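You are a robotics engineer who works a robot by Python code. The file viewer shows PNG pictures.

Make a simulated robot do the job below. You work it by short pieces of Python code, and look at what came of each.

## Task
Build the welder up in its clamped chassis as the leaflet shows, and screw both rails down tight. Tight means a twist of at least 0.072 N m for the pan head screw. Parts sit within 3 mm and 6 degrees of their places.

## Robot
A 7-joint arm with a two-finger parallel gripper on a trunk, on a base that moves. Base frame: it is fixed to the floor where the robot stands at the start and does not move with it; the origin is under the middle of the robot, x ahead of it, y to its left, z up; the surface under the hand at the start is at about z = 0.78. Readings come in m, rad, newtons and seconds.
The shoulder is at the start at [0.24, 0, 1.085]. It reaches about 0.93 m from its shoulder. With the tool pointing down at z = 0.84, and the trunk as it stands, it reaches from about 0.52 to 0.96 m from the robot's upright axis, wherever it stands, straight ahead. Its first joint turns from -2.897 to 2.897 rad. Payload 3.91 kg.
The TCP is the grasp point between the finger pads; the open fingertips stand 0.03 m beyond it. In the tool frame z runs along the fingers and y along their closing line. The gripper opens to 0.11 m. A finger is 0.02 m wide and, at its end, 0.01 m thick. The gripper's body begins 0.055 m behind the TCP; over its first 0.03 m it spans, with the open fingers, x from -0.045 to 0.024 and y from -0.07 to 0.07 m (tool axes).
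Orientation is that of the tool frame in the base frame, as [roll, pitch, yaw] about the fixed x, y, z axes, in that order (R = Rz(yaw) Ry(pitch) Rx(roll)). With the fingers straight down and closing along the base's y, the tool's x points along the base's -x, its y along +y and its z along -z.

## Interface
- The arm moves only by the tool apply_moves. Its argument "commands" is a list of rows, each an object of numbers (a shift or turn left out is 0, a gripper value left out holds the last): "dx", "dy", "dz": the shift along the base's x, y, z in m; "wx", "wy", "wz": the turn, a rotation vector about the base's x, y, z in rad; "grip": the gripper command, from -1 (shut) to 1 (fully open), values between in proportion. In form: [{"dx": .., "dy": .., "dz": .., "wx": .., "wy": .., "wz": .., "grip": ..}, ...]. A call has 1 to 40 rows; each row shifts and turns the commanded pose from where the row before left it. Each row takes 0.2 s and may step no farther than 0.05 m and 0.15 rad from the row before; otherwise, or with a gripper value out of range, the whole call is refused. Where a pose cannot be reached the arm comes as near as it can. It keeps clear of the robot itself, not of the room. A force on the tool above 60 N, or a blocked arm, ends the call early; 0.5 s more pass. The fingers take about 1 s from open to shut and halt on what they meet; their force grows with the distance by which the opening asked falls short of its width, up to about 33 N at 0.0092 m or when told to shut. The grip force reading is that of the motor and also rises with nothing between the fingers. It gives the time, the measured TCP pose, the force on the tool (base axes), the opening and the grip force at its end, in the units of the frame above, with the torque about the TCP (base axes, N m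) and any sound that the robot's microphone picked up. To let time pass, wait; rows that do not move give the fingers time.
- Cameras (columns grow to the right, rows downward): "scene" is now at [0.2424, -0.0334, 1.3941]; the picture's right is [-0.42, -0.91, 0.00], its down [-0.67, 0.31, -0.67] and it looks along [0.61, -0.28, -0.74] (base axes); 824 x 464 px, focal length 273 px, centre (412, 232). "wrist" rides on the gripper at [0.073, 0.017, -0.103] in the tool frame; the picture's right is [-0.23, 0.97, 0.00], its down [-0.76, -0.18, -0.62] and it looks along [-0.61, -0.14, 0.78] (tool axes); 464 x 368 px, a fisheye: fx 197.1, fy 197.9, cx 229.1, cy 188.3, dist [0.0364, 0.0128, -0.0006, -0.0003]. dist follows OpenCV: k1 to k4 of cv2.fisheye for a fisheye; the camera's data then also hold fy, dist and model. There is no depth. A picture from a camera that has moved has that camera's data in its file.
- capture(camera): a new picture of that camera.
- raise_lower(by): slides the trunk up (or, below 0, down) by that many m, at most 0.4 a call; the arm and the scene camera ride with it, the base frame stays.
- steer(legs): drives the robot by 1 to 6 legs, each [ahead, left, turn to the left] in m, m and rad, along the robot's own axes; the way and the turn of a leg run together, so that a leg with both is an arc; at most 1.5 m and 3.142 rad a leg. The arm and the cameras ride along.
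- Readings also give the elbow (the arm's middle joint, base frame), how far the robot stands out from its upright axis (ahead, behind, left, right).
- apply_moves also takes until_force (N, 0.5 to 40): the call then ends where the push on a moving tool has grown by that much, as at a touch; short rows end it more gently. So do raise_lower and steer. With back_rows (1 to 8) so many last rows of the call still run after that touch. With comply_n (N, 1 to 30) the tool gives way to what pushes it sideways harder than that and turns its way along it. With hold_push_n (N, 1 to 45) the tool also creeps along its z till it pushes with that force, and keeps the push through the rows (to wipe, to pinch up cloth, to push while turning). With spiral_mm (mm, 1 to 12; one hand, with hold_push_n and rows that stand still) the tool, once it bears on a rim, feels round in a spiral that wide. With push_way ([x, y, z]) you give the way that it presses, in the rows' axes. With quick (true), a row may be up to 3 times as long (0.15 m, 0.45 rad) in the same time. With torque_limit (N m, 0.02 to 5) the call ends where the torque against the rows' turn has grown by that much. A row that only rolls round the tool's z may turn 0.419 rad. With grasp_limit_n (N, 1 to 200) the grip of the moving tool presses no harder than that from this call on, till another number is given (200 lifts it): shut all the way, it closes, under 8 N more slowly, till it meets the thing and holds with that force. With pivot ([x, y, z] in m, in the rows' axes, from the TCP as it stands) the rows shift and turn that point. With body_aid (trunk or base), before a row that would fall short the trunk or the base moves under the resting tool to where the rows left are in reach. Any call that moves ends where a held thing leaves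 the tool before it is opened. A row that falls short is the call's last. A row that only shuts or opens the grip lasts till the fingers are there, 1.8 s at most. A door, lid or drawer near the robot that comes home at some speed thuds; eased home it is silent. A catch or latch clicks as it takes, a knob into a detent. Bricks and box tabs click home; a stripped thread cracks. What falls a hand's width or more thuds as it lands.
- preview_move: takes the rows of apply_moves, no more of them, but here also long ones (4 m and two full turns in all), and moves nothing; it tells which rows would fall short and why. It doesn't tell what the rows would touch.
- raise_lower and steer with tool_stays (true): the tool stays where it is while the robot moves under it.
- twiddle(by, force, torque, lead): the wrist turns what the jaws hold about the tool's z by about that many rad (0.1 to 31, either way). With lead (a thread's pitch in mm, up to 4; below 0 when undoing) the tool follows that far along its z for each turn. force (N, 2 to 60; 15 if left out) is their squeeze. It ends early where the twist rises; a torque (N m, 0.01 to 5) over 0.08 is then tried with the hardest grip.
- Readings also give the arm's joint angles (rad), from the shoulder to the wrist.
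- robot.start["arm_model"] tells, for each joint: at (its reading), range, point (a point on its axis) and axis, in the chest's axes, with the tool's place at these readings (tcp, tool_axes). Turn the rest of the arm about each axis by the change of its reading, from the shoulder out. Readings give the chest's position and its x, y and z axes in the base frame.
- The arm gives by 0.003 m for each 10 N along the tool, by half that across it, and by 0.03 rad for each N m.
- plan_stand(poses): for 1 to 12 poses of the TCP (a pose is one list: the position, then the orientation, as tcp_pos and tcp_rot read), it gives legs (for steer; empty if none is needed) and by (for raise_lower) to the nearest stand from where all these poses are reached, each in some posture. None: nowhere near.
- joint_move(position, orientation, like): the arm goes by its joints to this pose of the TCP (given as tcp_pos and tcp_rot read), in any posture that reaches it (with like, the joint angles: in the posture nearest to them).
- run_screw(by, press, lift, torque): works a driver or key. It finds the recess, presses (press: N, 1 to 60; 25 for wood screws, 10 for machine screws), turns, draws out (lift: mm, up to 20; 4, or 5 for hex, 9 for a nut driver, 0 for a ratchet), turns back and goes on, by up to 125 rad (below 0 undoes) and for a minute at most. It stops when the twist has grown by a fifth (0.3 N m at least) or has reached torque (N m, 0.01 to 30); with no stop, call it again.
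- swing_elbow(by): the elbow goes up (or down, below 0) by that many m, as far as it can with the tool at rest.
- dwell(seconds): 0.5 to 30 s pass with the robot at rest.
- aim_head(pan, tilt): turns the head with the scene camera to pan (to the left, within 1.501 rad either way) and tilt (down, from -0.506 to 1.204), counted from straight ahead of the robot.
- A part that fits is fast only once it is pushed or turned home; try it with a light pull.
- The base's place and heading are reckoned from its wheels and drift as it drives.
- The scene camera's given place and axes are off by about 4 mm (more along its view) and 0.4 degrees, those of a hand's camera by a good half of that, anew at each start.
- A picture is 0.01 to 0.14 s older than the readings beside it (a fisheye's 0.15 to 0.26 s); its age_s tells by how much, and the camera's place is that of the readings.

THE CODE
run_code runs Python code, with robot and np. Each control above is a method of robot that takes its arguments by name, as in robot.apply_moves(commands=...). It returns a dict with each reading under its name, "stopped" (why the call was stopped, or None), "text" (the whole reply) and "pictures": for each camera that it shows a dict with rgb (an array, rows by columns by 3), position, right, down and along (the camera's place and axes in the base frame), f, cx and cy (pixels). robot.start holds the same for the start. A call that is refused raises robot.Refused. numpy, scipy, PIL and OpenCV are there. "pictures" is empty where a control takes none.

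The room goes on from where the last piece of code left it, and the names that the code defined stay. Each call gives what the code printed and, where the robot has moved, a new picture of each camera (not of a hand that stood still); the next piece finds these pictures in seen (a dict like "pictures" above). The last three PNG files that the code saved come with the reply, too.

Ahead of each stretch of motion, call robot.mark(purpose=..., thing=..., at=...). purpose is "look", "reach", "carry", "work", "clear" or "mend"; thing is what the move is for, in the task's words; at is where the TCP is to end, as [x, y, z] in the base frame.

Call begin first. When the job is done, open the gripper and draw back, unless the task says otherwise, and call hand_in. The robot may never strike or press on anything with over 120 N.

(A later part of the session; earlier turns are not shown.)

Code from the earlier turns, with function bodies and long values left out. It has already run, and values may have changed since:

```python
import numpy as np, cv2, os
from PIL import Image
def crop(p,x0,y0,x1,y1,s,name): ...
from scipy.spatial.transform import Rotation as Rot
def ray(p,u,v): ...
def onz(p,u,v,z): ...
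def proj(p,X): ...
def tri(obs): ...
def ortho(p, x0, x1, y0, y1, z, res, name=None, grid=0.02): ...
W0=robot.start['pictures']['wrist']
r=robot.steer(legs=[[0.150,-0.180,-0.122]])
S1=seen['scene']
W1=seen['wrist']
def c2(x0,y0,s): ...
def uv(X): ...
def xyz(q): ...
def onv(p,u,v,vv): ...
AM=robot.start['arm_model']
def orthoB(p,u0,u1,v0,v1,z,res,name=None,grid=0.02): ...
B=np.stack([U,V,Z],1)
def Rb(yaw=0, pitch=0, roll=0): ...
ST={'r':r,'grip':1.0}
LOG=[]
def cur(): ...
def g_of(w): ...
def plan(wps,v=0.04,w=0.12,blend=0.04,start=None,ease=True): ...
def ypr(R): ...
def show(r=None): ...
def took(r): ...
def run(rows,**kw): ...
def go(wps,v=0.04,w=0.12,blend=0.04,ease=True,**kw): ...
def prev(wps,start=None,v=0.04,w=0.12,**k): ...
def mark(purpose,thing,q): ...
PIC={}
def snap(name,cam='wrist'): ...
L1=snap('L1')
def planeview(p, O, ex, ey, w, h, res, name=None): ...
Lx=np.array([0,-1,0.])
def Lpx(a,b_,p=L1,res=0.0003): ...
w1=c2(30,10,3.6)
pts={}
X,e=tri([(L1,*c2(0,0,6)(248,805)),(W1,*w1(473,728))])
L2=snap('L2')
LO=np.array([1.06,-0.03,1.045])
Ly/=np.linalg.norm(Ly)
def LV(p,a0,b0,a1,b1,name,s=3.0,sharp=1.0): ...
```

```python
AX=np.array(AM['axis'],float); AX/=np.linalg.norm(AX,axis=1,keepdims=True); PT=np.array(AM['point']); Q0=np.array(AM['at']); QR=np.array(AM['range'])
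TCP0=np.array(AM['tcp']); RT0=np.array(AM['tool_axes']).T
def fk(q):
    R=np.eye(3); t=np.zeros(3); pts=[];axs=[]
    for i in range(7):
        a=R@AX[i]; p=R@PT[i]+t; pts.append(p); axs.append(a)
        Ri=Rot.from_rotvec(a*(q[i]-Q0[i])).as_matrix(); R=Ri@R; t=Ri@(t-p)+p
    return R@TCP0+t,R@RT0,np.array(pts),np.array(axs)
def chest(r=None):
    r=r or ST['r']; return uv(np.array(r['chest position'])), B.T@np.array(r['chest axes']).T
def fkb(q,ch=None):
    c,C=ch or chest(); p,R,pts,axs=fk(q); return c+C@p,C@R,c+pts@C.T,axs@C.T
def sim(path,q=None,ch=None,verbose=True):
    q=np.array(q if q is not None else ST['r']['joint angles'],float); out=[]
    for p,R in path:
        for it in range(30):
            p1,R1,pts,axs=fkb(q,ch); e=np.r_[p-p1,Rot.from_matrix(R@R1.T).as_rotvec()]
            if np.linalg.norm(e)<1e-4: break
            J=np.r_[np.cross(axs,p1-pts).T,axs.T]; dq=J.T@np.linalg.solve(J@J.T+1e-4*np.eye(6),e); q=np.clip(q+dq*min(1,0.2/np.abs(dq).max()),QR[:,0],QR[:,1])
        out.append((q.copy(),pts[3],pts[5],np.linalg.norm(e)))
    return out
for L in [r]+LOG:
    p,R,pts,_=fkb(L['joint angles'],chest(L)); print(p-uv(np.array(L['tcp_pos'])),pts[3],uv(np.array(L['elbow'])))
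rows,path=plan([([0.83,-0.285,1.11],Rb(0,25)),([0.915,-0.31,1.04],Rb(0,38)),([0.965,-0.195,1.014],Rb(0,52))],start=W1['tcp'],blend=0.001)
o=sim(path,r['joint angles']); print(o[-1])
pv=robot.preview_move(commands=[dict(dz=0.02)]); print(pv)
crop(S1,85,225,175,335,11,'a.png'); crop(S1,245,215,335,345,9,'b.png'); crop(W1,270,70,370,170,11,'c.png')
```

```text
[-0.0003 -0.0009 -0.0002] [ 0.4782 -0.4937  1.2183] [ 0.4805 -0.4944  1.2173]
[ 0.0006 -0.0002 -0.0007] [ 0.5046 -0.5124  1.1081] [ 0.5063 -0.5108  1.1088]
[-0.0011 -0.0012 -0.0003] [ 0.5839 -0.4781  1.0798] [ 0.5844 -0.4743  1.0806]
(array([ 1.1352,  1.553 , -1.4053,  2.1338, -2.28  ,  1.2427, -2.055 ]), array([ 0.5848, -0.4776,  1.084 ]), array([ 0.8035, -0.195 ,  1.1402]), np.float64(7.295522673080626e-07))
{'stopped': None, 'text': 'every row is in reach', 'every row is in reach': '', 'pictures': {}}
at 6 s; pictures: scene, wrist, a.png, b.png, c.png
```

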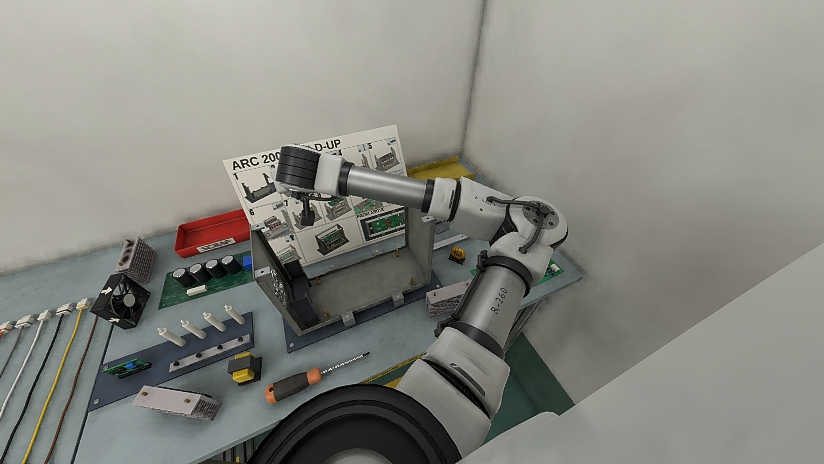

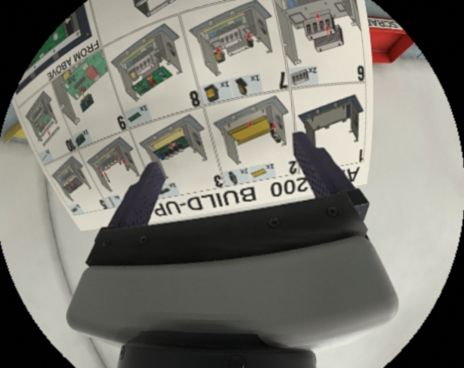

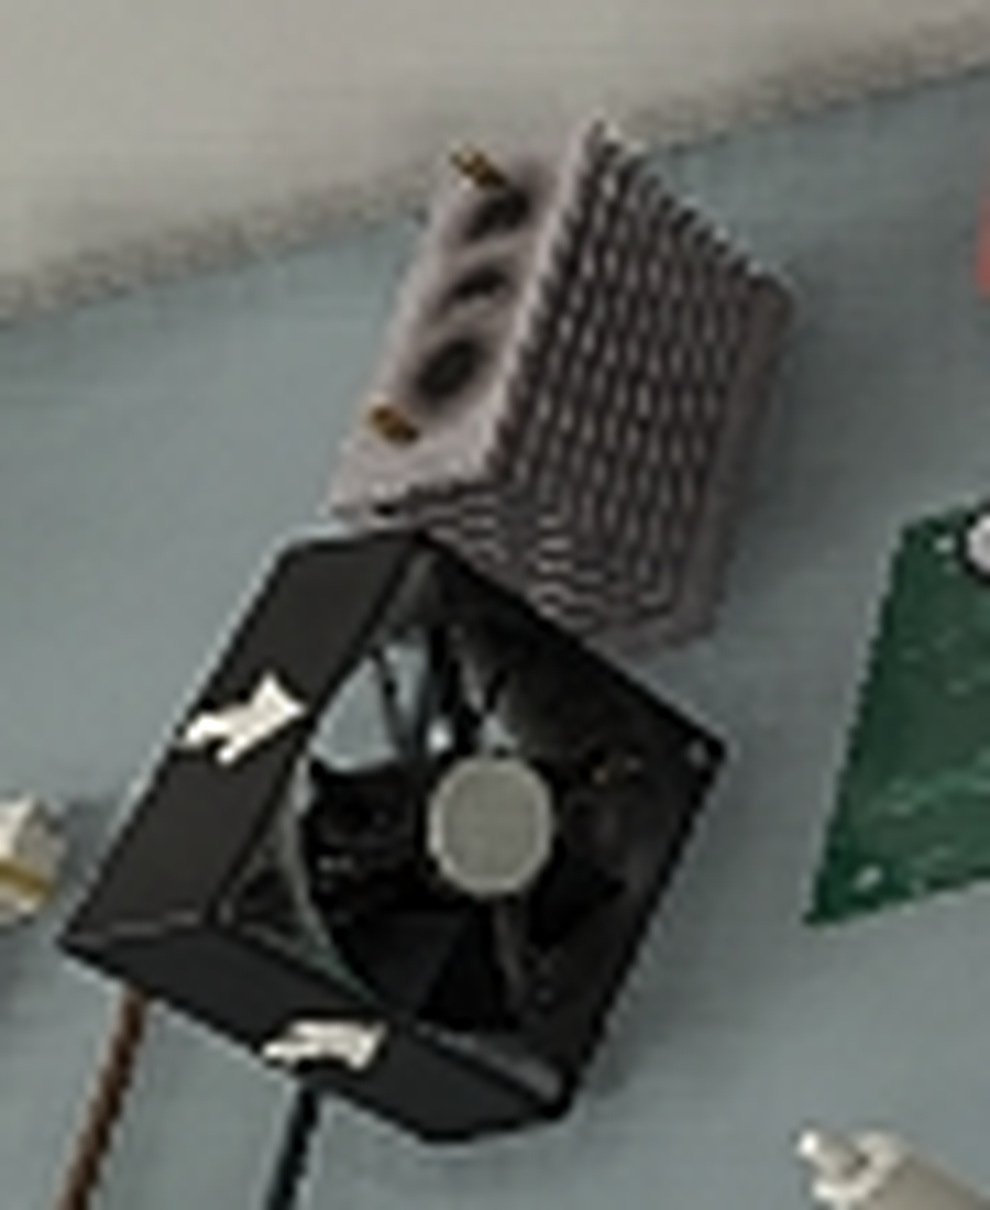

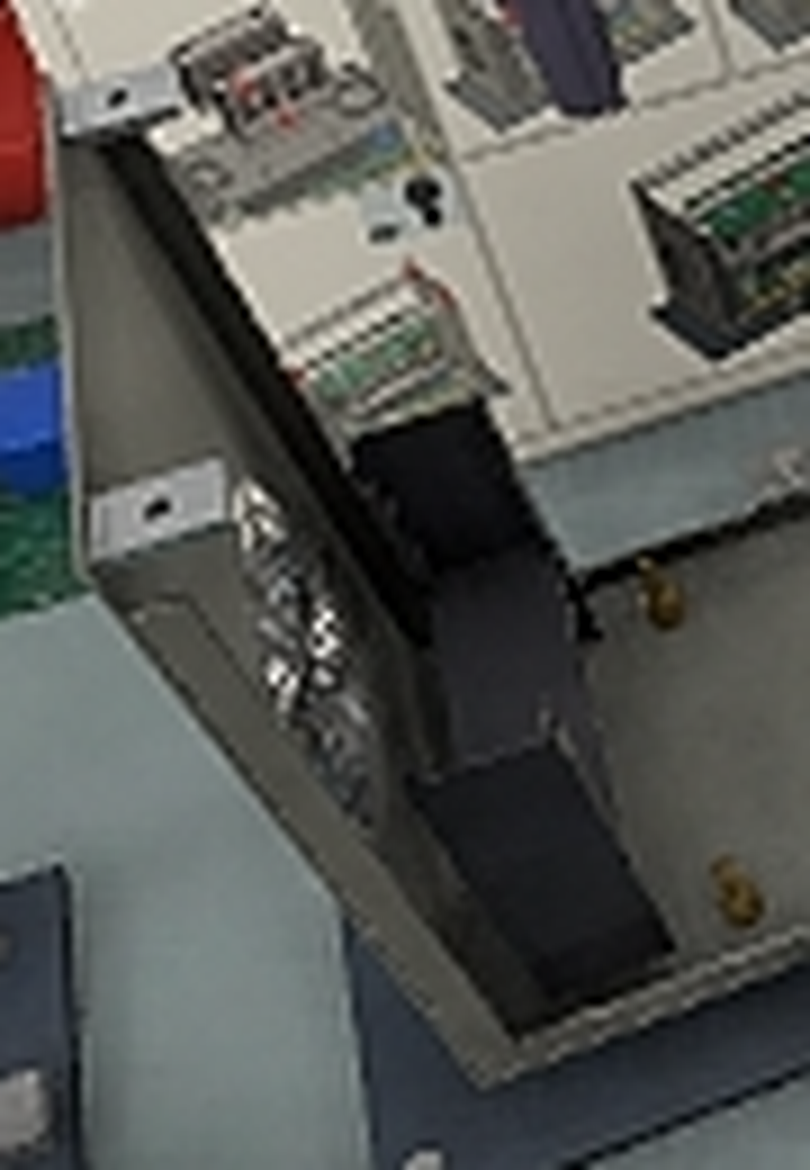

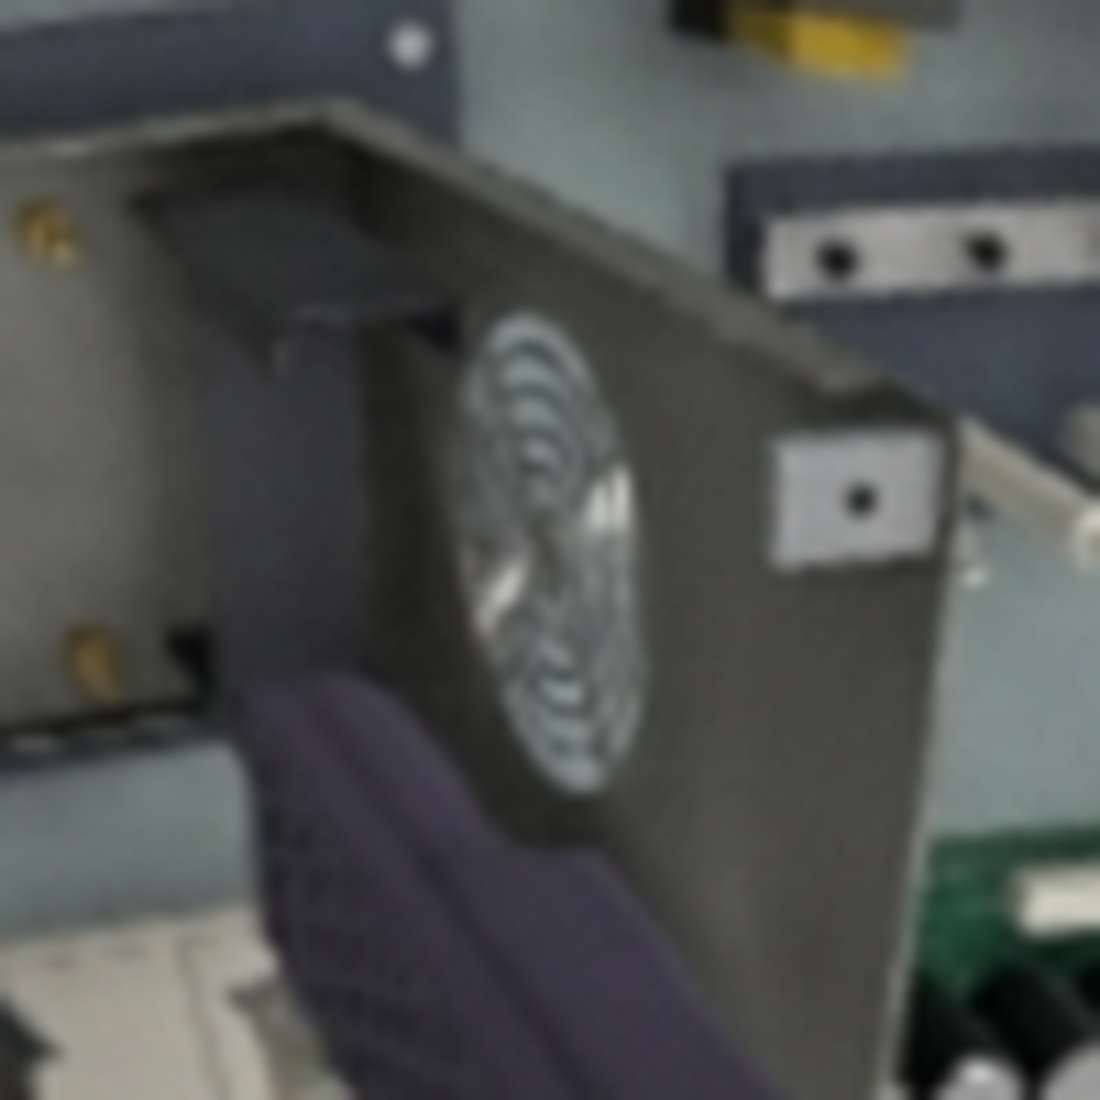

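```python
def ub(p,px,z): return uv(onz(p,*px,z))
fa=c2(85,225,11); fb=c2(245,215,9); fc=c2(270,70,11)
for px in [(725,750),(565,1110),(430,1140)]: print('bottom',ub(S1,fa(*px),0.78))
for z in (0.86,0.872):
  print(z,[ub(S1,fa(*px),z) for px in [(422,535),(212,920),(60,945),(290,550)]])
print('tabLN',*[uv(x) if i==0 else x for i,x in enumerate(tri([(S1,*fb(157,508)),(W1,*fc(861,499))]))])
print('postN corner',*[uv(x) if i==0 else x for i,x in enumerate(tri([(S1,*fb(555,742)),(W1,*fc(285,315))]))])
print('postN corner2',*[uv(x) if i==0 else x for i,x in enumerate(tri([(S1,*fb(410,777)),(W1,*fc(460,308))]))])
print('pinLN',*[uv(x) if i==0 else x for i,x in enumerate(tri([(S1,*fb(742,905)),(W1,*fc(42,228))]))])
print('pinLF',*[uv(x) if i==0 else x for i,x in enumerate(tri([(S1,*fb(667,610)),(W1,*fc(90,650))]))])
for z in (1.01,1.02,1.03): print(ub(W1,fc(861,499),z),ub(W1,fc(950,420),z),ub(W1,fc(775,500),z))
for vv in (-0.085,-0.09,-0.095): print([uv(onv(W1,*fc(*px),vv)) for px in [(520,312),(583,793),(640,560),(462,560)]])
```

```text
bottom [0.9916 0.2596 0.78  ]
bottom [0.9053 0.2754 0.78  ]
bottom [0.9092 0.2998 0.78  ]
0.86 [array([1.0011, 0.2671, 0.86  ]), array([0.9122, 0.283 , 0.86  ]), array([0.9178, 0.308 , 0.86  ]), array([1.008 , 0.2915, 0.86  ])]
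0.872 [array([0.9876, 0.2566, 0.872 ]), array([0.9007, 0.2721, 0.872 ]), array([0.9062, 0.2965, 0.872 ]), array([0.9944, 0.2805, 0.872 ])]
tabLN [ 0.7378 -0.0813  1.0079] [array([3.79, 1.49]), array([3.98, 2.38])]
postN corner [ 0.737  -0.1224  0.8944] [array([3.25, 0.15]), array([3.38, 0.76])]
postN corner2 [ 0.7398 -0.092   0.8956] [array([3.49, 0.43]), array([3.45, 1.09])]
pinLN [ 0.7383 -0.1424  0.7943] [array([ 3.09, -0.35]), array([3.08, 0.25])]
pinLF [ 0.8344 -0.1429  0.7938] [array([ 3.09, -0.09]), array([3.02, 0.43])]
[ 0.7329 -0.0892  1.01  ] [ 0.7239 -0.077   1.01  ] [ 0.7318 -0.1013  1.01  ]
[ 0.7288 -0.0952  1.02  ] [ 0.7202 -0.0835  1.02  ] [ 0.7278 -0.1067  1.02  ]
[ 0.7247 -0.1012  1.03  ] [ 0.7165 -0.09    1.03  ] [ 0.7237 -0.1122  1.03  ]
[array([ 0.741 , -0.085 ,  0.8884]), array([ 0.8201, -0.085 ,  0.9155]), array([ 0.7688, -0.085 ,  0.9366]), array([ 0.7987, -0.085 ,  0.8549])]
[array([ 0.7374, -0.09  ,  0.9008]), array([ 0.8137, -0.09  ,  0.927 ]), array([ 0.7642, -0.09  ,  0.9473]), array([ 0.7931, -0.09  ,  0.8684])]
[array([ 0.7338, -0.095 ,  0.9132]), array([ 0.8074, -0.095 ,  0.9384]), array([ 0.7596, -0.095 ,  0.958 ]), array([ 0.7875, -0.095 ,  0.882 ])]
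at 6 s; pictures: none, as the robot has not moved
```

```python
def draw(p,lines,box,s,name,pts=(),gain=1.0,gam=1.0):
    x0,y0,x1,y1=box
    im=np.array(Image.fromarray(p['rgb'][y0:y1,x0:x1]).resize((int((x1-x0)*s),int((y1-y0)*s)),Image.BICUBIC))
    im=(np.clip((im/255.*gain),0,1)**gam*255).astype(np.uint8).copy()
    for L in lines:
        col=(255,0,0)
        if isinstance(L,tuple): L,col=L
        L=np.array(L,float); Q=np.concatenate([np.linspace(L[i],L[i+1],12) for i in range(len(L)-1)])
        m=(proj(p,xyz(Q))+0.5-[x0,y0])*s-0.5
        cv2.polylines(im,[np.round(m*16).astype(np.int32)],False,col,1,cv2.LINE_AA,4)
    for P in pts:
        m=(proj(p,xyz(P))+0.5-[x0,y0])*s-0.5
        if np.abs(m).max()<1e4: cv2.drawMarker(im,tuple(int(round(t)) for t in m),(0,255,255),cv2.MARKER_CROSS,9,1)
    if name: Image.fromarray(im).save(name)
    return im
def fing(tcp,w):
    p,R=tcp; out=[]
    for sg in (1,-1):
        y0=sg*w/2; y1=sg*(w/2+0.01)
        out.append([p+R@np.array(t) for t in [(0.01,y0,-0.05),(0.01,y0,0.03),(-0.01,y0,0.03),(-0.01,y0,-0.05)]])
        out.append([p+R@np.array(t) for t in [(0.01,y0,0.03),(0.01,y1,0.03),(-0.01,y1,0.03),(-0.01,y0,0.03)]])
    return out
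draw(S1,fing(W1['tcp'],0.11),(270,130,410,240),9,'a.png')
draw(L2,fing(L2['tcp'],0.11),(90,110,380,240),5,'b.png',gam=0.6)
draw(W1,fing(W1['tcp'],0.11),(90,110,380,240),5,'c.png',gam=0.6);
```

```text
at 6 s; pictures: a.png, b.png, c.png
```

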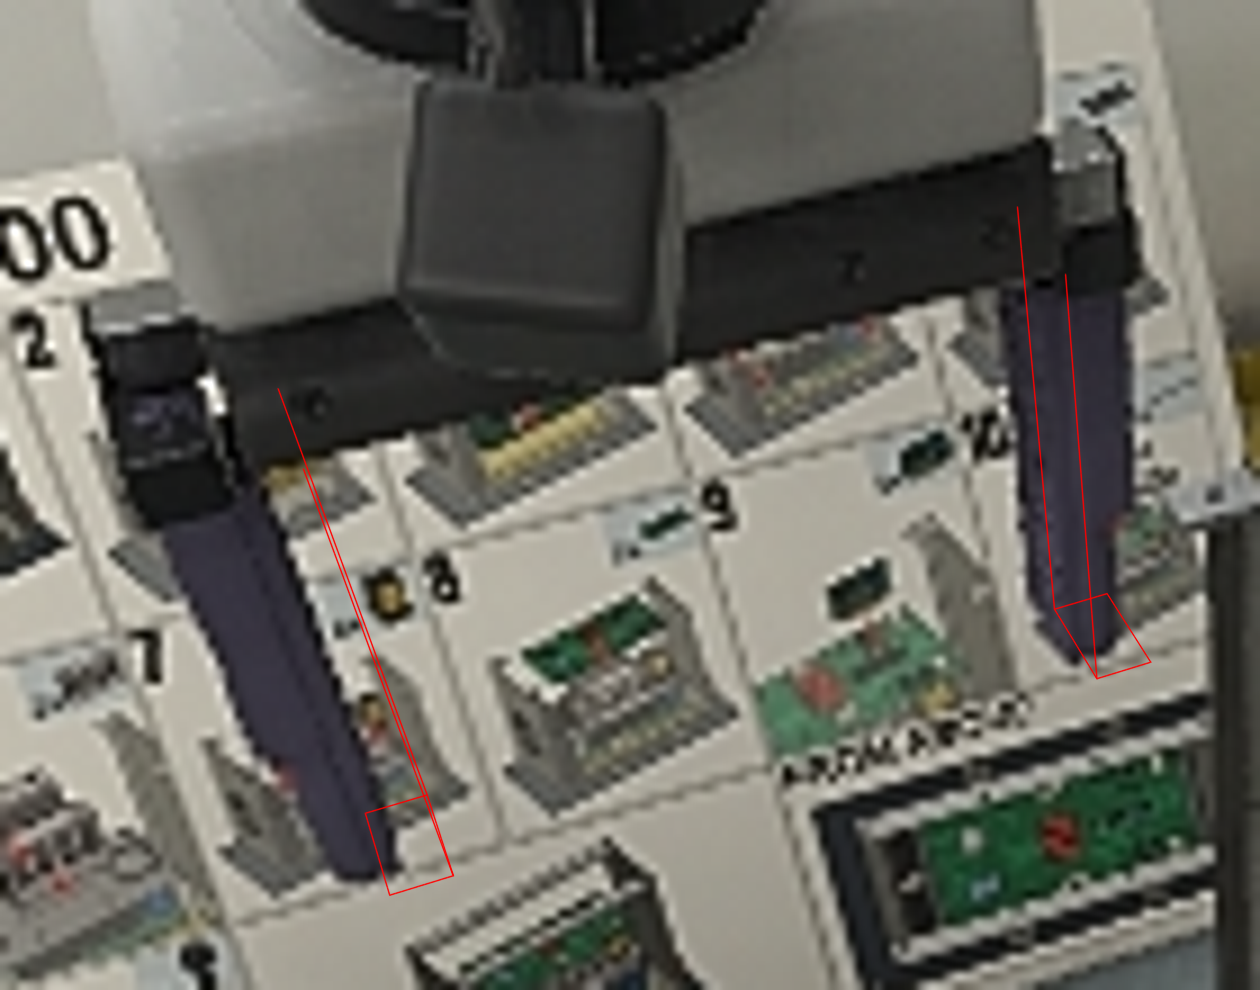

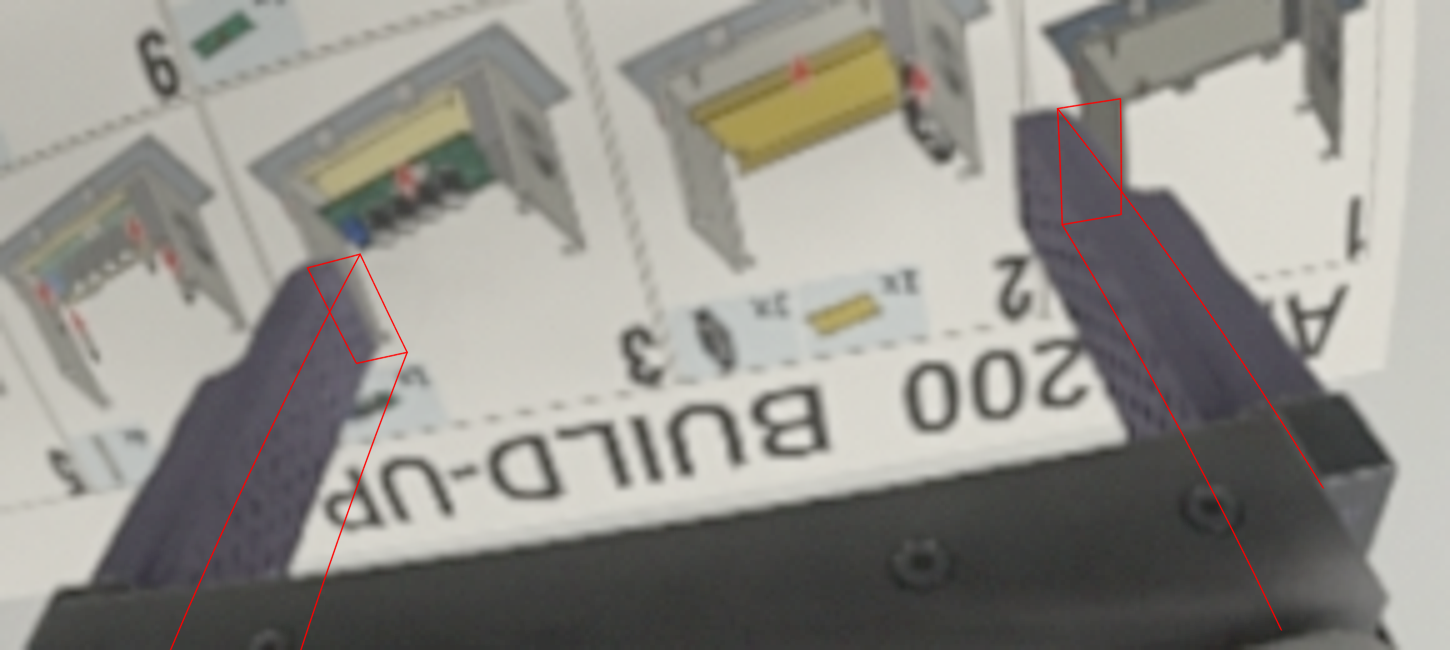

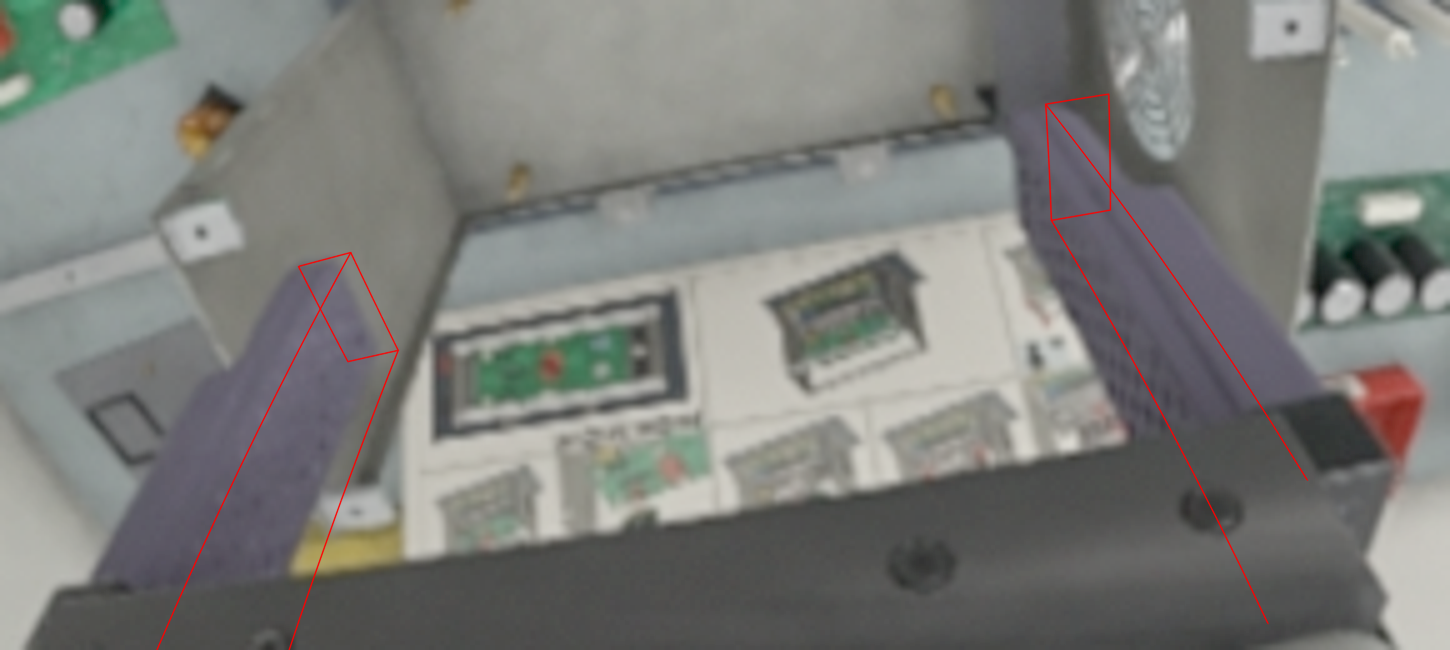

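```python
def snap(name,cam='wrist'):
    rr=robot.capture(camera=cam); p=dict(rr['pictures'][cam])
    if 'tcp_pos' in rr: ST['r']={**ST['r'],**{k:v for k,v in rr.items() if k not in('pictures','stopped','text')}}
    p['tcp']=cur(); p['gw']=ST['r']['grip_width']; p['q']=ST['r']['joint angles']; p['chest']=chest(); PIC[name]=p; return p
t=robot.capture(camera='wrist'); print(t['text']); print(t['pictures']['wrist']['position'],L2['position'],t['pictures']['wrist']['along'],L2['along'])
OBS={'wallL':([0.715,-0.11,0.78],[0.85,-0.078,1.022]),'wallR':([0.715,-0.40,0.78],[0.85,-0.37,1.022])}
def dbox(P,lo,hi): return np.linalg.norm(np.maximum(np.maximum(np.array(lo)-P,P-np.array(hi)),0),axis=-1)
def dleaf(P):
    O=np.array([1.06,-0.04,1.045]); a=np.clip((P-O)@Lx,0,0.42); b_=np.clip((P-O)@Ly,0,0.30)
    return np.linalg.norm(P-(O+a[:,None]*Lx+b_[:,None]*Ly),axis=1)
def dist(P): return np.min([dbox(P,*b_) for b_ in OBS.values()]+[dleaf(P)],axis=0)
def boxpts(lo,hi,n=(4,8,4)):
    return np.array(np.meshgrid(*[np.linspace(lo[i],hi[i],n[i]) for i in range(3)])).reshape(3,-1).T
def handpts(w):
    return dict(fing=np.r_[boxpts([-.01,w/2,0.0],[.01,w/2+.01,.03],(2,2,4)),boxpts([-.01,-w/2-.01,0.0],[.01,-w/2,.03],(2,2,4)),boxpts([-.011,w/2,-.055],[.011,w/2+.02,0.005],(2,2,7)),boxpts([-.011,-w/2-.02,-.055],[.011,-w/2,0.005],(2,2,7))],
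      body=np.r_[boxpts([-.045,-.072,-.085],[.024,.072,-.055],(8,15,3)),boxpts([-.048,-.072,-.135],[.035,.072,-.085],(8,15,4))],
      cam=boxpts([.05,-.008,-.14],[.105,.045,-.088],(5,5,5)))
def check(wps,q=None,start=None,ch=None,w=0.11,every=3,**k):
    rows,path=plan(wps,start=start,**k); o=sim(path,q,ch); sh=fkb(o[0][0],ch)[2][1]; H=handpts(w); mins={}
    for i,((p,R),(qq,el,wr,err)) in enumerate(zip(path,o)):
        d=dict(up=dist(np.linspace(sh,el,15)).min()-0.07,fore=dist(np.linspace(el,wr,15)).min()-0.06,wrist=dist(np.linspace(wr,p-0.13*R[:,2],4)).min()-0.055)
        for n,P in H.items(): d[n]=dist(p+P@R.T).min()
        for n in d: mins[n]=min(mins.get(n,9),d[n])
        if every and (i%every==0 or i==len(o)-1): print(i,p,np.round(qq,2),'el',np.round(el,3),'err %.4f'%err,{n:round(float(x),3) for n,x in d.items() if x<0.05})
    print('rows',len(rows),'min',{n:round(float(x),3) for n,x in mins.items()},'maxerr %.4f'%max(x[3] for x in o),'qend',np.round(o[-1][0],2),'el',np.round(o[-1][1],3))
    return o[-1][0],path[-1]
wp=[([0.87,-0.19,1.10],Rb(-20,20)),([0.80,-0.187,1.09],Rb(-60,0)),([0.82,0.0,1.10],Rb(-85,-10)),([0.945,0.235,0.98],Rb(-100,-20)),([0.947,0.265,0.875],Rb(-100,-20))]
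check(wp)
c,C=chest(); check(wp,ch=(c+[0,0,0.08],C));
```

```text
taken
[ 0.8131 -0.2804  1.0189] [ 0.8131 -0.2804  1.0189] [ 0.9651 -0.2616  0.0038] [ 0.9651 -0.2616  0.0038]
0 [ 0.9597 -0.1943  1.0201] [ 1.13  1.56 -1.38  2.13 -2.24  1.29 -2.04] el [ 0.588 -0.476  1.089] err 0.0000 {'fore': 0.041, 'fing': 0.044, 'body': 0.037, 'cam': 0.035}
3 [ 0.912  -0.192   1.0626] [ 1.07  1.69 -1.23  2.08 -1.85  1.58 -1.94] el [ 0.601 -0.462  1.138] err 0.0000 {}
6 [ 0.8706 -0.1901  1.0919] [ 1.01  1.77 -1.15  1.96 -1.54  1.81 -1.77] el [ 0.614 -0.446  1.168] err 0.0000 {}
9 [ 0.8327 -0.1884  1.0947] [ 1.03  1.77 -1.12  1.97 -1.37  1.89 -1.42] el [ 0.609 -0.449  1.172] err 0.0000 {}
12 [ 0.8047 -0.1665  1.0915] [ 1.02  1.78 -1.13  1.97 -1.2   1.89 -1.04] el [ 0.612 -0.446  1.173] err 0.0000 {'fing': 0.043}
15 [ 0.812  -0.0745  1.096 ] [ 0.84  1.83 -1.17  1.91 -1.12  1.75 -0.64] el [ 0.655 -0.4    1.19 ] err 0.0000 {'fing': 0.043}
18 [0.838  0.0339 1.0827] [ 0.6   1.86 -1.28  1.77 -1.16  1.59 -0.35] el [ 0.702 -0.33   1.197] err 0.0000 {}
21 [0.8882 0.1281 1.0346] [ 0.35  1.8  -1.43  1.56 -1.27  1.45 -0.27] el [ 0.739 -0.252  1.173] err 0.0000 {}
24 [0.9368 0.2204 0.9844] [ 0.1   1.72 -1.52  1.26 -1.36  1.33 -0.24] el [ 0.756 -0.164  1.141] err 0.0000 {}
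27 [0.9467 0.2607 0.89  ] [-0.01  1.59 -1.61  1.14 -1.44  1.2  -0.26] el [ 0.758 -0.124  1.092] err 0.0000 {'up': 0.001, 'fore': 0.008}
28 [0.947 0.265 0.875] [-0.03  1.57 -1.63  1.12 -1.46  1.18 -0.26] el [ 0.757 -0.119  1.084] err 0.0000 {'up': -0.008, 'fore': -0.0}
rows 29 min {'up': -0.008, 'fore': -0.0, 'wrist': 0.061, 'fing': 0.041, 'body': 0.037, 'cam': 0.028} maxerr 0.0000 qend [-0.03  1.57 -1.63  1.12 -1.46  1.18 -0.26] el [ 0.757 -0.119  1.084]
0 [ 0.9597 -0.1943  1.0201] [ 1.14  1.45 -1.54  2.15 -2.43  1.22 -2.  ] el [ 0.581 -0.477  1.122] err 0.0001 {'fing': 0.044, 'body': 0.037, 'cam': 0.035}
3 [ 0.912  -0.192   1.0626] [ 1.09  1.56 -1.37  2.15 -2.03  1.53 -1.9 ] el [ 0.599 -0.469  1.168] err 0.0000 {}
6 [ 0.8706 -0.1901  1.0919] [ 1.03  1.62 -1.27  2.07 -1.7   1.76 -1.73] el [ 0.615 -0.456  1.194] err 0.0000 {}
9 [ 0.8327 -0.1884  1.0947] [ 1.04  1.61 -1.23  2.08 -1.54  1.86 -1.38] el [ 0.612 -0.459  1.19 ] err 0.0000 {}
12 [ 0.8047 -0.1665  1.0915] [ 1.02  1.59 -1.21  2.08 -1.38  1.87 -1.01] el [ 0.618 -0.455  1.183] err 0.0000 {'fing': 0.043}
15 [ 0.812  -0.0745  1.096 ] [ 0.83  1.61 -1.23  2.01 -1.33  1.77 -0.59] el [ 0.668 -0.407  1.19 ] err 0.0000 {'fing': 0.043}
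18 [0.838  0.0339 1.0827] [ 0.58  1.61 -1.29  1.87 -1.39  1.63 -0.29] el [ 0.719 -0.335  1.19 ] err 0.0000 {}
21 [0.8882 0.1281 1.0346] [ 0.35  1.56 -1.39  1.63 -1.51  1.49 -0.23] el [ 0.75  -0.256  1.168] err 0.0000 {}
24 [0.9368 0.2204 0.9844] [ 0.1   1.5  -1.44  1.3  -1.6   1.34 -0.23] el [ 0.76  -0.167  1.144] err 0.0000 {}
27 [0.9467 0.2607 0.89  ] [-0.03  1.38 -1.51  1.1  -1.67  1.21 -0.28] el [ 0.751 -0.12   1.1  ] err 0.0000 {'up': 0.008, 'fore': 0.015}
28 [0.947 0.265 0.875] [-0.04  1.36 -1.52  1.07 -1.68  1.19 -0.29] el [ 0.749 -0.113  1.093] err 0.0000 {'up': 0.001, 'fore': 0.008}
rows 29 min {'up': 0.001, 'fore': 0.008, 'wrist': 0.061, 'fing': 0.041, 'body': 0.037, 'cam': 0.028} maxerr 0.0001 qend [-0.04  1.36 -1.52  1.07 -1.68  1.19 -0.29] el [ 0.749 -0.113  1.093]
at 6 s; pictures: none, as the robot has not moved
```

```python
def swing(q,by,ch=None):
    q=np.array(q,float); p,R,pts,_=fkb(q,ch); zt=pts[3][2]+by
    for it in range(400):
        p1,R1,pts,axs=fkb(q,ch)
        if (zt-pts[3][2])*np.sign(by)<0: break
        J=np.r_[np.cross(axs,p1-pts).T,axs.T]; n=np.linalg.svd(J)[2][-1]
        dz=(fkb(q+1e-3*n,ch)[2][3][2]-pts[3][2])/1e-3
        if abs(dz)<3e-3: break
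        qn=q+0.01*n*np.sign(dz*by)
        if (qn<QR[:,0]).any() or (qn>QR[:,1]).any(): break
        q=sim([(p,R)],qn,ch)[0][0]
    return q
q1,e1=check(wp[:2],every=0)
for by in (0.06,0.09):
    q2=swing(q1,by); print(by,np.round(q2,2),fkb(q2)[2][3])
    q3,e3=check(wp[2:],q2,e1,every=0)
    q4,e4=check([([0.945,0.235,0.98],Rb(-100,-20)),([0.86,0.06,1.14],Rb(-95,-20)),([0.78,-0.135,1.14],Rb(-90,-20)),([0.78,-0.125,0.96],Rb(-90,-20))],q3,e3,every=5,w=0.092)
```

```text
rows 14 min {'up': 0.093, 'fore': 0.041, 'wrist': 0.061, 'fing': 0.044, 'body': 0.037, 'cam': 0.029} maxerr 0.0000 qend [ 1.07  1.76 -1.12  1.98 -1.2   1.9  -1.07] el [ 0.597 -0.458  1.168]
0.06 [ 1.15  1.95 -1.23  1.98 -1.08  1.71 -1.16] [ 0.5657 -0.4544  1.2284]
rows 17 min {'up': 0.025, 'fore': 0.032, 'wrist': 0.147, 'fing': 0.041, 'body': 0.118, 'cam': 0.158} maxerr 0.0000 qend [-0.05  1.7  -1.82  1.12 -1.24  1.06 -0.29] el [ 0.755 -0.113  1.121]
0 [0.9467 0.2607 0.8899] [-0.03  1.72 -1.81  1.14 -1.23  1.08 -0.29] el [ 0.754 -0.118  1.129] err 0.0000 {'up': 0.033, 'fore': 0.041}
5 [0.9138 0.1708 1.0387] [ 0.26  1.95 -1.63  1.43 -1.09  1.24 -0.28] el [ 0.732 -0.216  1.217] err 0.0000 {}
10 [0.847  0.0282 1.1399] [ 0.72  2.07 -1.32  1.72 -0.91  1.39 -0.39] el [ 0.658 -0.345  1.264] err 0.0000 {}
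15 [ 0.7812 -0.1309  1.1194] [ 1.2   1.91 -1.14  2.01 -0.87  1.5  -0.61] el [ 0.553 -0.466  1.219] err 0.0000 {}
20 [ 0.78  -0.125  0.96 ] [ 1.2   1.75 -1.46  2.2  -1.17  1.26 -0.59] el [ 0.561 -0.483  1.153] err 0.0000 {'wrist': 0.03, 'fing': 0.0, 'body': 0.011, 'cam': 0.038}
rows 21 min {'up': 0.033, 'fore': 0.041, 'wrist': 0.03, 'fing': 0.0, 'body': 0.011, 'cam': 0.038} maxerr 0.0000 qend [ 1.2   1.75 -1.46  2.2  -1.17  1.26 -0.59] el [ 0.561 -0.483  1.153]
0.09 [ 1.19  2.05 -1.28  1.98 -1.02  1.62 -1.21] [ 0.5502 -0.446   1.2588]
rows 17 min {'up': 0.039, 'fore': 0.047, 'wrist': 0.147, 'fing': 0.041, 'body': 0.118, 'cam': 0.158} maxerr 0.0000 qend [-0.07  1.75 -1.92  1.12 -1.14  1.01 -0.32] el [ 0.752 -0.108  1.138]
0 [0.9467 0.2607 0.8899] [-0.05  1.78 -1.91  1.14 -1.13  1.03 -0.31] el [ 0.751 -0.113  1.147] err 0.0000 {'up': 0.047}
5 [0.9138 0.1708 1.0387] [ 0.25  2.03 -1.72  1.43 -0.98  1.17 -0.32] el [ 0.723 -0.211  1.24 ] err 0.0000 {}
10 [0.847  0.0282 1.1399] [ 0.74  2.16 -1.4   1.72 -0.81  1.31 -0.46] el [ 0.641 -0.34   1.291] err 0.0000 {}
15 [ 0.7812 -0.1309  1.1194] [ 1.24  2.01 -1.2   2.01 -0.79  1.42 -0.68] el [ 0.535 -0.459  1.251] err 0.0000 {}
20 [ 0.78  -0.125  0.96 ] [ 1.21  1.88 -1.53  2.2  -1.08  1.14 -0.65] el [ 0.554 -0.474  1.196] err 0.0000 {'wrist': 0.03, 'fing': 0.0, 'body': 0.011, 'cam': 0.038}
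rows 21 min {'up': 0.047, 'fore': 0.055, 'wrist': 0.03, 'fing': 0.0, 'body': 0.011, 'cam': 0.038} maxerr 0.0001 qend [ 1.21  1.88 -1.53  2.2  -1.08  1.14 -0.65] el [ 0.554 -0.474  1.196]
at 6 s; pictures: none, as the robot has not moved
```

```python
mark("reach","fan",[0.80,-0.187,1.09])
go(wp[:2])
took(robot.swing_elbow(by=0.10))
P1=snap('P1'); S3=snap('S3','scene')
crop(P1,0,0,464,240,3.1,'a.png')
```

```text
t 9.7 tcp [ 0.7989 -0.1875  1.0892] ypr [-60.08  -0.4   -0.09] F [-1.1 -0.1  0. ] T [-0.    0.04 -0.01] w 0.1101 ff 0.1 stop None
   q [1.136, 1.892, -1.197, 1.986, -1.114, 1.761, -1.127] elbow [ 0.5741 -0.458   1.2117] trunk [-0.6, 0.082]
   >> joints allow a turn about the tool's z of: [1.222, -1.92]
t 10.6 tcp [ 0.7987 -0.1873  1.0891] ypr [-59.97  -0.4   -0.15] F [ 0.6  0.7 -0.1] T [-0.04 -0.01 -0.01] w 0.1101 ff 0.1 stop None
   q [1.208, 2.094, -1.307, 1.984, -0.984, 1.578, -1.236] elbow [ 0.5421 -0.4411  1.2749] trunk [-0.6, 0.082]
   >> out of reach, approached as far as the arm can: row 1
at 11 s; pictures: scene, wrist, a.png
```

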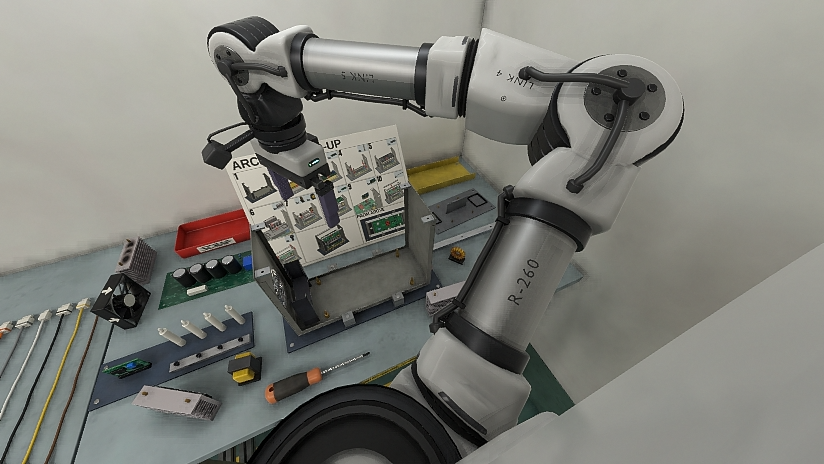

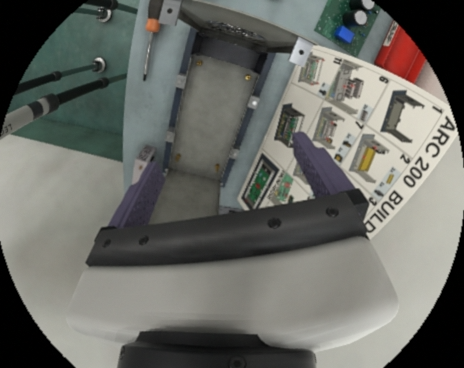

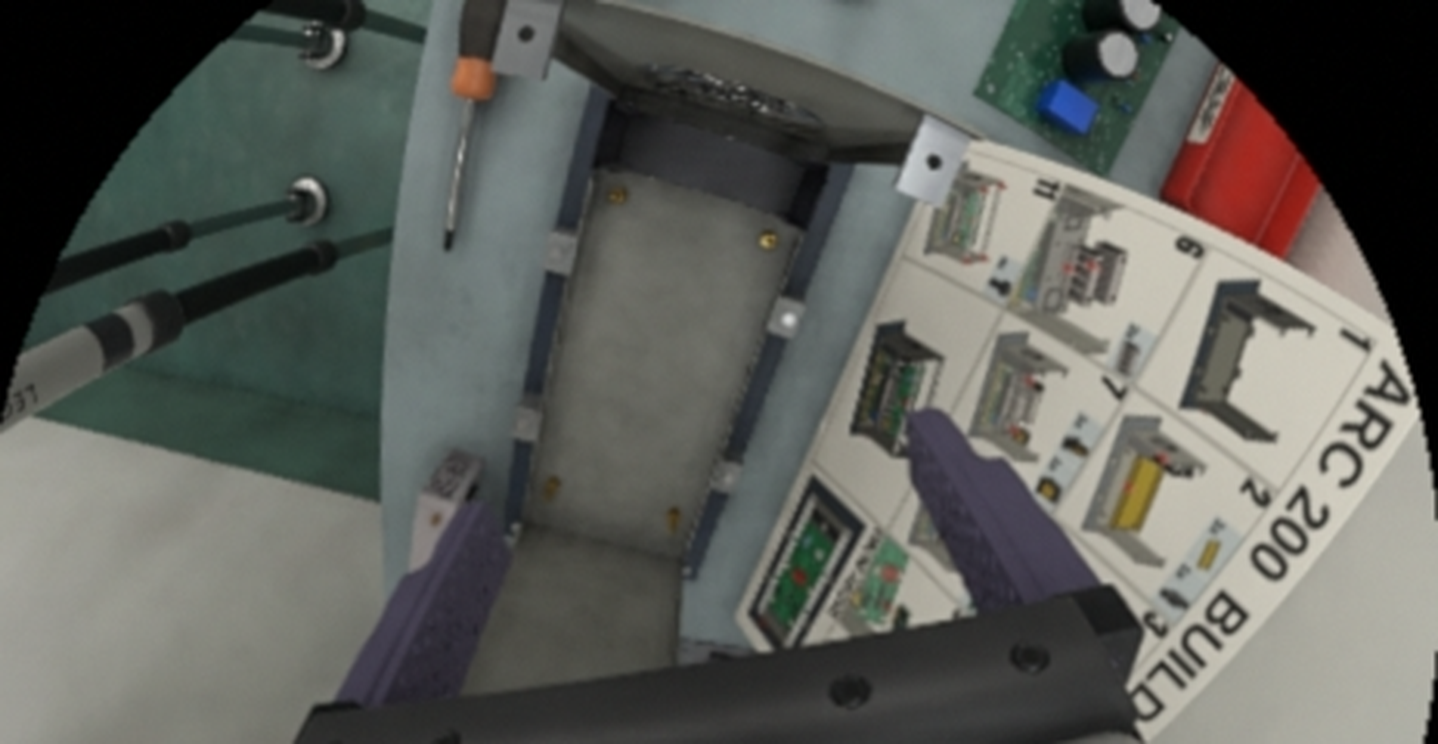

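```python
from scipy.optimize import least_squares
from scipy.sparse import lil_matrix
def camR(p):
    M=np.stack([p['right'],p['down'],p['along']],1); u_,_,vt=np.linalg.svd(M); return u_@vt
ms=[]
for p,rr in ((W0,robot.start),(W1,r),(P1,LOG[-1])):
    Rt=Rot.from_euler('xyz',rr['tcp_rot']).as_matrix(); ms.append((Rt.T@(p['position']-np.array(rr['tcp_pos'])),Rot.from_matrix(Rt.T@camR(p))))
    print(ms[-1][0],ms[-1][1].as_rotvec())
MT=np.mean([m[0] for m in ms],0); MR=Rot.concatenate([m[1] for m in ms]).mean().as_matrix()
def toolof(p):
    Rt=camR(p)@MR.T; return uv(p['position']-Rt@MT), B.T@Rt
CAL={'wrist':np.zeros(6),'scene':np.zeros(6)}
def kind(p): return 'wrist' if p.get('model')=='fisheye' else 'scene'
def adj(p,d,shift=None):
    R=camR(p); q=dict(p); pos=p['position']+R@d[:3]; R=R@Rot.from_rotvec(d[3:6]).as_matrix()
    if shift is not None:
        Rz=Rot.from_euler('z',shift[2]).as_matrix(); c=xyz([0.78,-0.24,0]); pos=Rz@(pos-c)+c+xyz([shift[0],shift[1],0]); R=Rz@R
    q.update(position=pos,right=R[:,0],down=R[:,1],along=R[:,2]); return q
def C(n):
    p=PIC[n] if isinstance(n,str) else n
    return adj(p,CAL[kind(p)],p.get('shift'))
HM=np.ones((368,464),np.uint8)
cv2.fillPoly(HM,[np.array([(80,368),(60,310),(85,232),(105,222),(126,183),(150,159),(160,158),(170,181),(158,216),(314,194),(290,158),(289,129),(305,127),(318,143),(328,144),(353,185),(364,186),(372,202),(372,240),(402,300),(400,368)])],0)
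yy,xx=np.mgrid[:368,:464]; HM[np.hypot(xx-229,yy-188)>228]=0; HM[240:]=0
def rect(n,O,ex,ey,w,h,res):
    p=C(n); a=np.arange(0,w,res); b_=np.arange(0,h,res); A,Bb=np.meshgrid(a,b_)
    m=proj(p,xyz(np.array(O)+A[...,None]*np.array(ex)+Bb[...,None]*np.array(ey))).astype(np.float32)
    im=cv2.remap(cv2.cvtColor(p['rgb'],cv2.COLOR_RGB2GRAY).astype(np.float32),m[...,0],m[...,1],cv2.INTER_CUBIC)
    mk=cv2.remap(HM if kind(p)=='wrist' else np.ones(p['rgb'].shape[:2],np.uint8),m[...,0],m[...,1],cv2.INTER_NEAREST)
    return im,mk,m
def subpk(Rm):
    j,i=np.unravel_index(Rm.argmax(),Rm.shape)
    if not(0<j<Rm.shape[0]-1 and 0<i<Rm.shape[1]-1): return None
    g_=np.array([(Rm[j,i+1]-Rm[j,i-1])/2,(Rm[j+1,i]-Rm[j-1,i])/2]); hxy=(Rm[j+1,i+1]+Rm[j-1,i-1]-Rm[j+1,i-1]-Rm[j-1,i+1])/4
    Hh=np.array([[Rm[j,i+1]+Rm[j,i-1]-2*Rm[j,i],hxy],[hxy,Rm[j+1,i]+Rm[j-1,i]-2*Rm[j,i]]])
    try: d=-np.linalg.solve(Hh,g_)
    except: return None
    if np.abs(d).max()>1: return None
    return i+d[0],j+d[1],Rm[j,i]
def leafmatch(names,ref,sr,res=0.0006,hw=24,tag=''):
    Rr={n:rect(n,LO,Lx,Ly,0.45,0.32,res) for n in names+[ref]}
    bl=lambda im:cv2.GaussianBlur(im,(0,0),2.0)-cv2.GaussianBlur(im,(0,0),12)
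    I={n:bl(Rr[n][0]) for n in Rr}; out={}
    er=cv2.erode(Rr[ref][1],np.ones((2*hw+5,2*hw+5),np.uint8)); er[:hw+sr]=0; er[-hw-sr-1:]=0; er[:,:hw+sr]=0; er[:,-hw-sr-1:]=0; er[:,int(0.405/res):]=0; er[int(0.275/res):]=0
    cs=cv2.goodFeaturesToTrack(I[ref],60,0.03,36,mask=er,blockSize=25)
    for k,(cx,cy) in enumerate(cs[:,0].astype(int)):
        T=I[ref][cy-hw:cy+hw+1,cx-hw:cx+hw+1]; ob=[(ref,*Rr[ref][2][cy,cx])]
        for n in names:
            Wn=I[n][cy-hw-sr:cy+hw+sr+1,cx-hw-sr:cx+hw+sr+1]; pk=subpk(cv2.matchTemplate(Wn,T,cv2.TM_CCOEFF_NORMED))
            if pk is None or pk[2]<0.88: continue
            x,y=cx-sr+pk[0],cy-sr+pk[1]
            if Rr[n][1][int(y)-hw-2:int(y)+hw+3,int(x)-hw-2:int(x)+hw+3].min()==0: continue
            ob.append((n,*proj(C(n),xyz(LO+x*res*Lx+y*res*Ly))))
        if len(ob)>1: out['leaf%s%d'%(tag,k)]=ob
    return out
FE={}
FE.update(leafmatch(['L2','P1','W1','S2','S3'],'L1',35,tag='a')); FE.update(leafmatch(['L1','P1','W1','S2','S3'],'L2',35,tag='b'))
from collections import Counter
print(len(FE),Counter(o[0] for v in FE.values() for o in v))
crop(P1,140,0,330,110,7.5,'a.png'); crop(P1,130,90,290,220,8,'b.png')
draw(S3,fing(toolof(P1),0.11),(190,120,350,240),8,'c.png');
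```

```text
[ 0.0724  0.018  -0.103 ] [-0.4779 -0.5997  1.7247]
[ 0.0719  0.0166 -0.1029] [-0.4796 -0.6008  1.7263]
[ 0.0725  0.0183 -0.1048] [-0.4794 -0.6042  1.7239]
106 Counter({'L1': 98, 'L2': 87, 'S2': 74, 'S3': 70, 'P1': 42, 'W1': 16})
at 11 s; pictures: a.png, b.png, c.png
```

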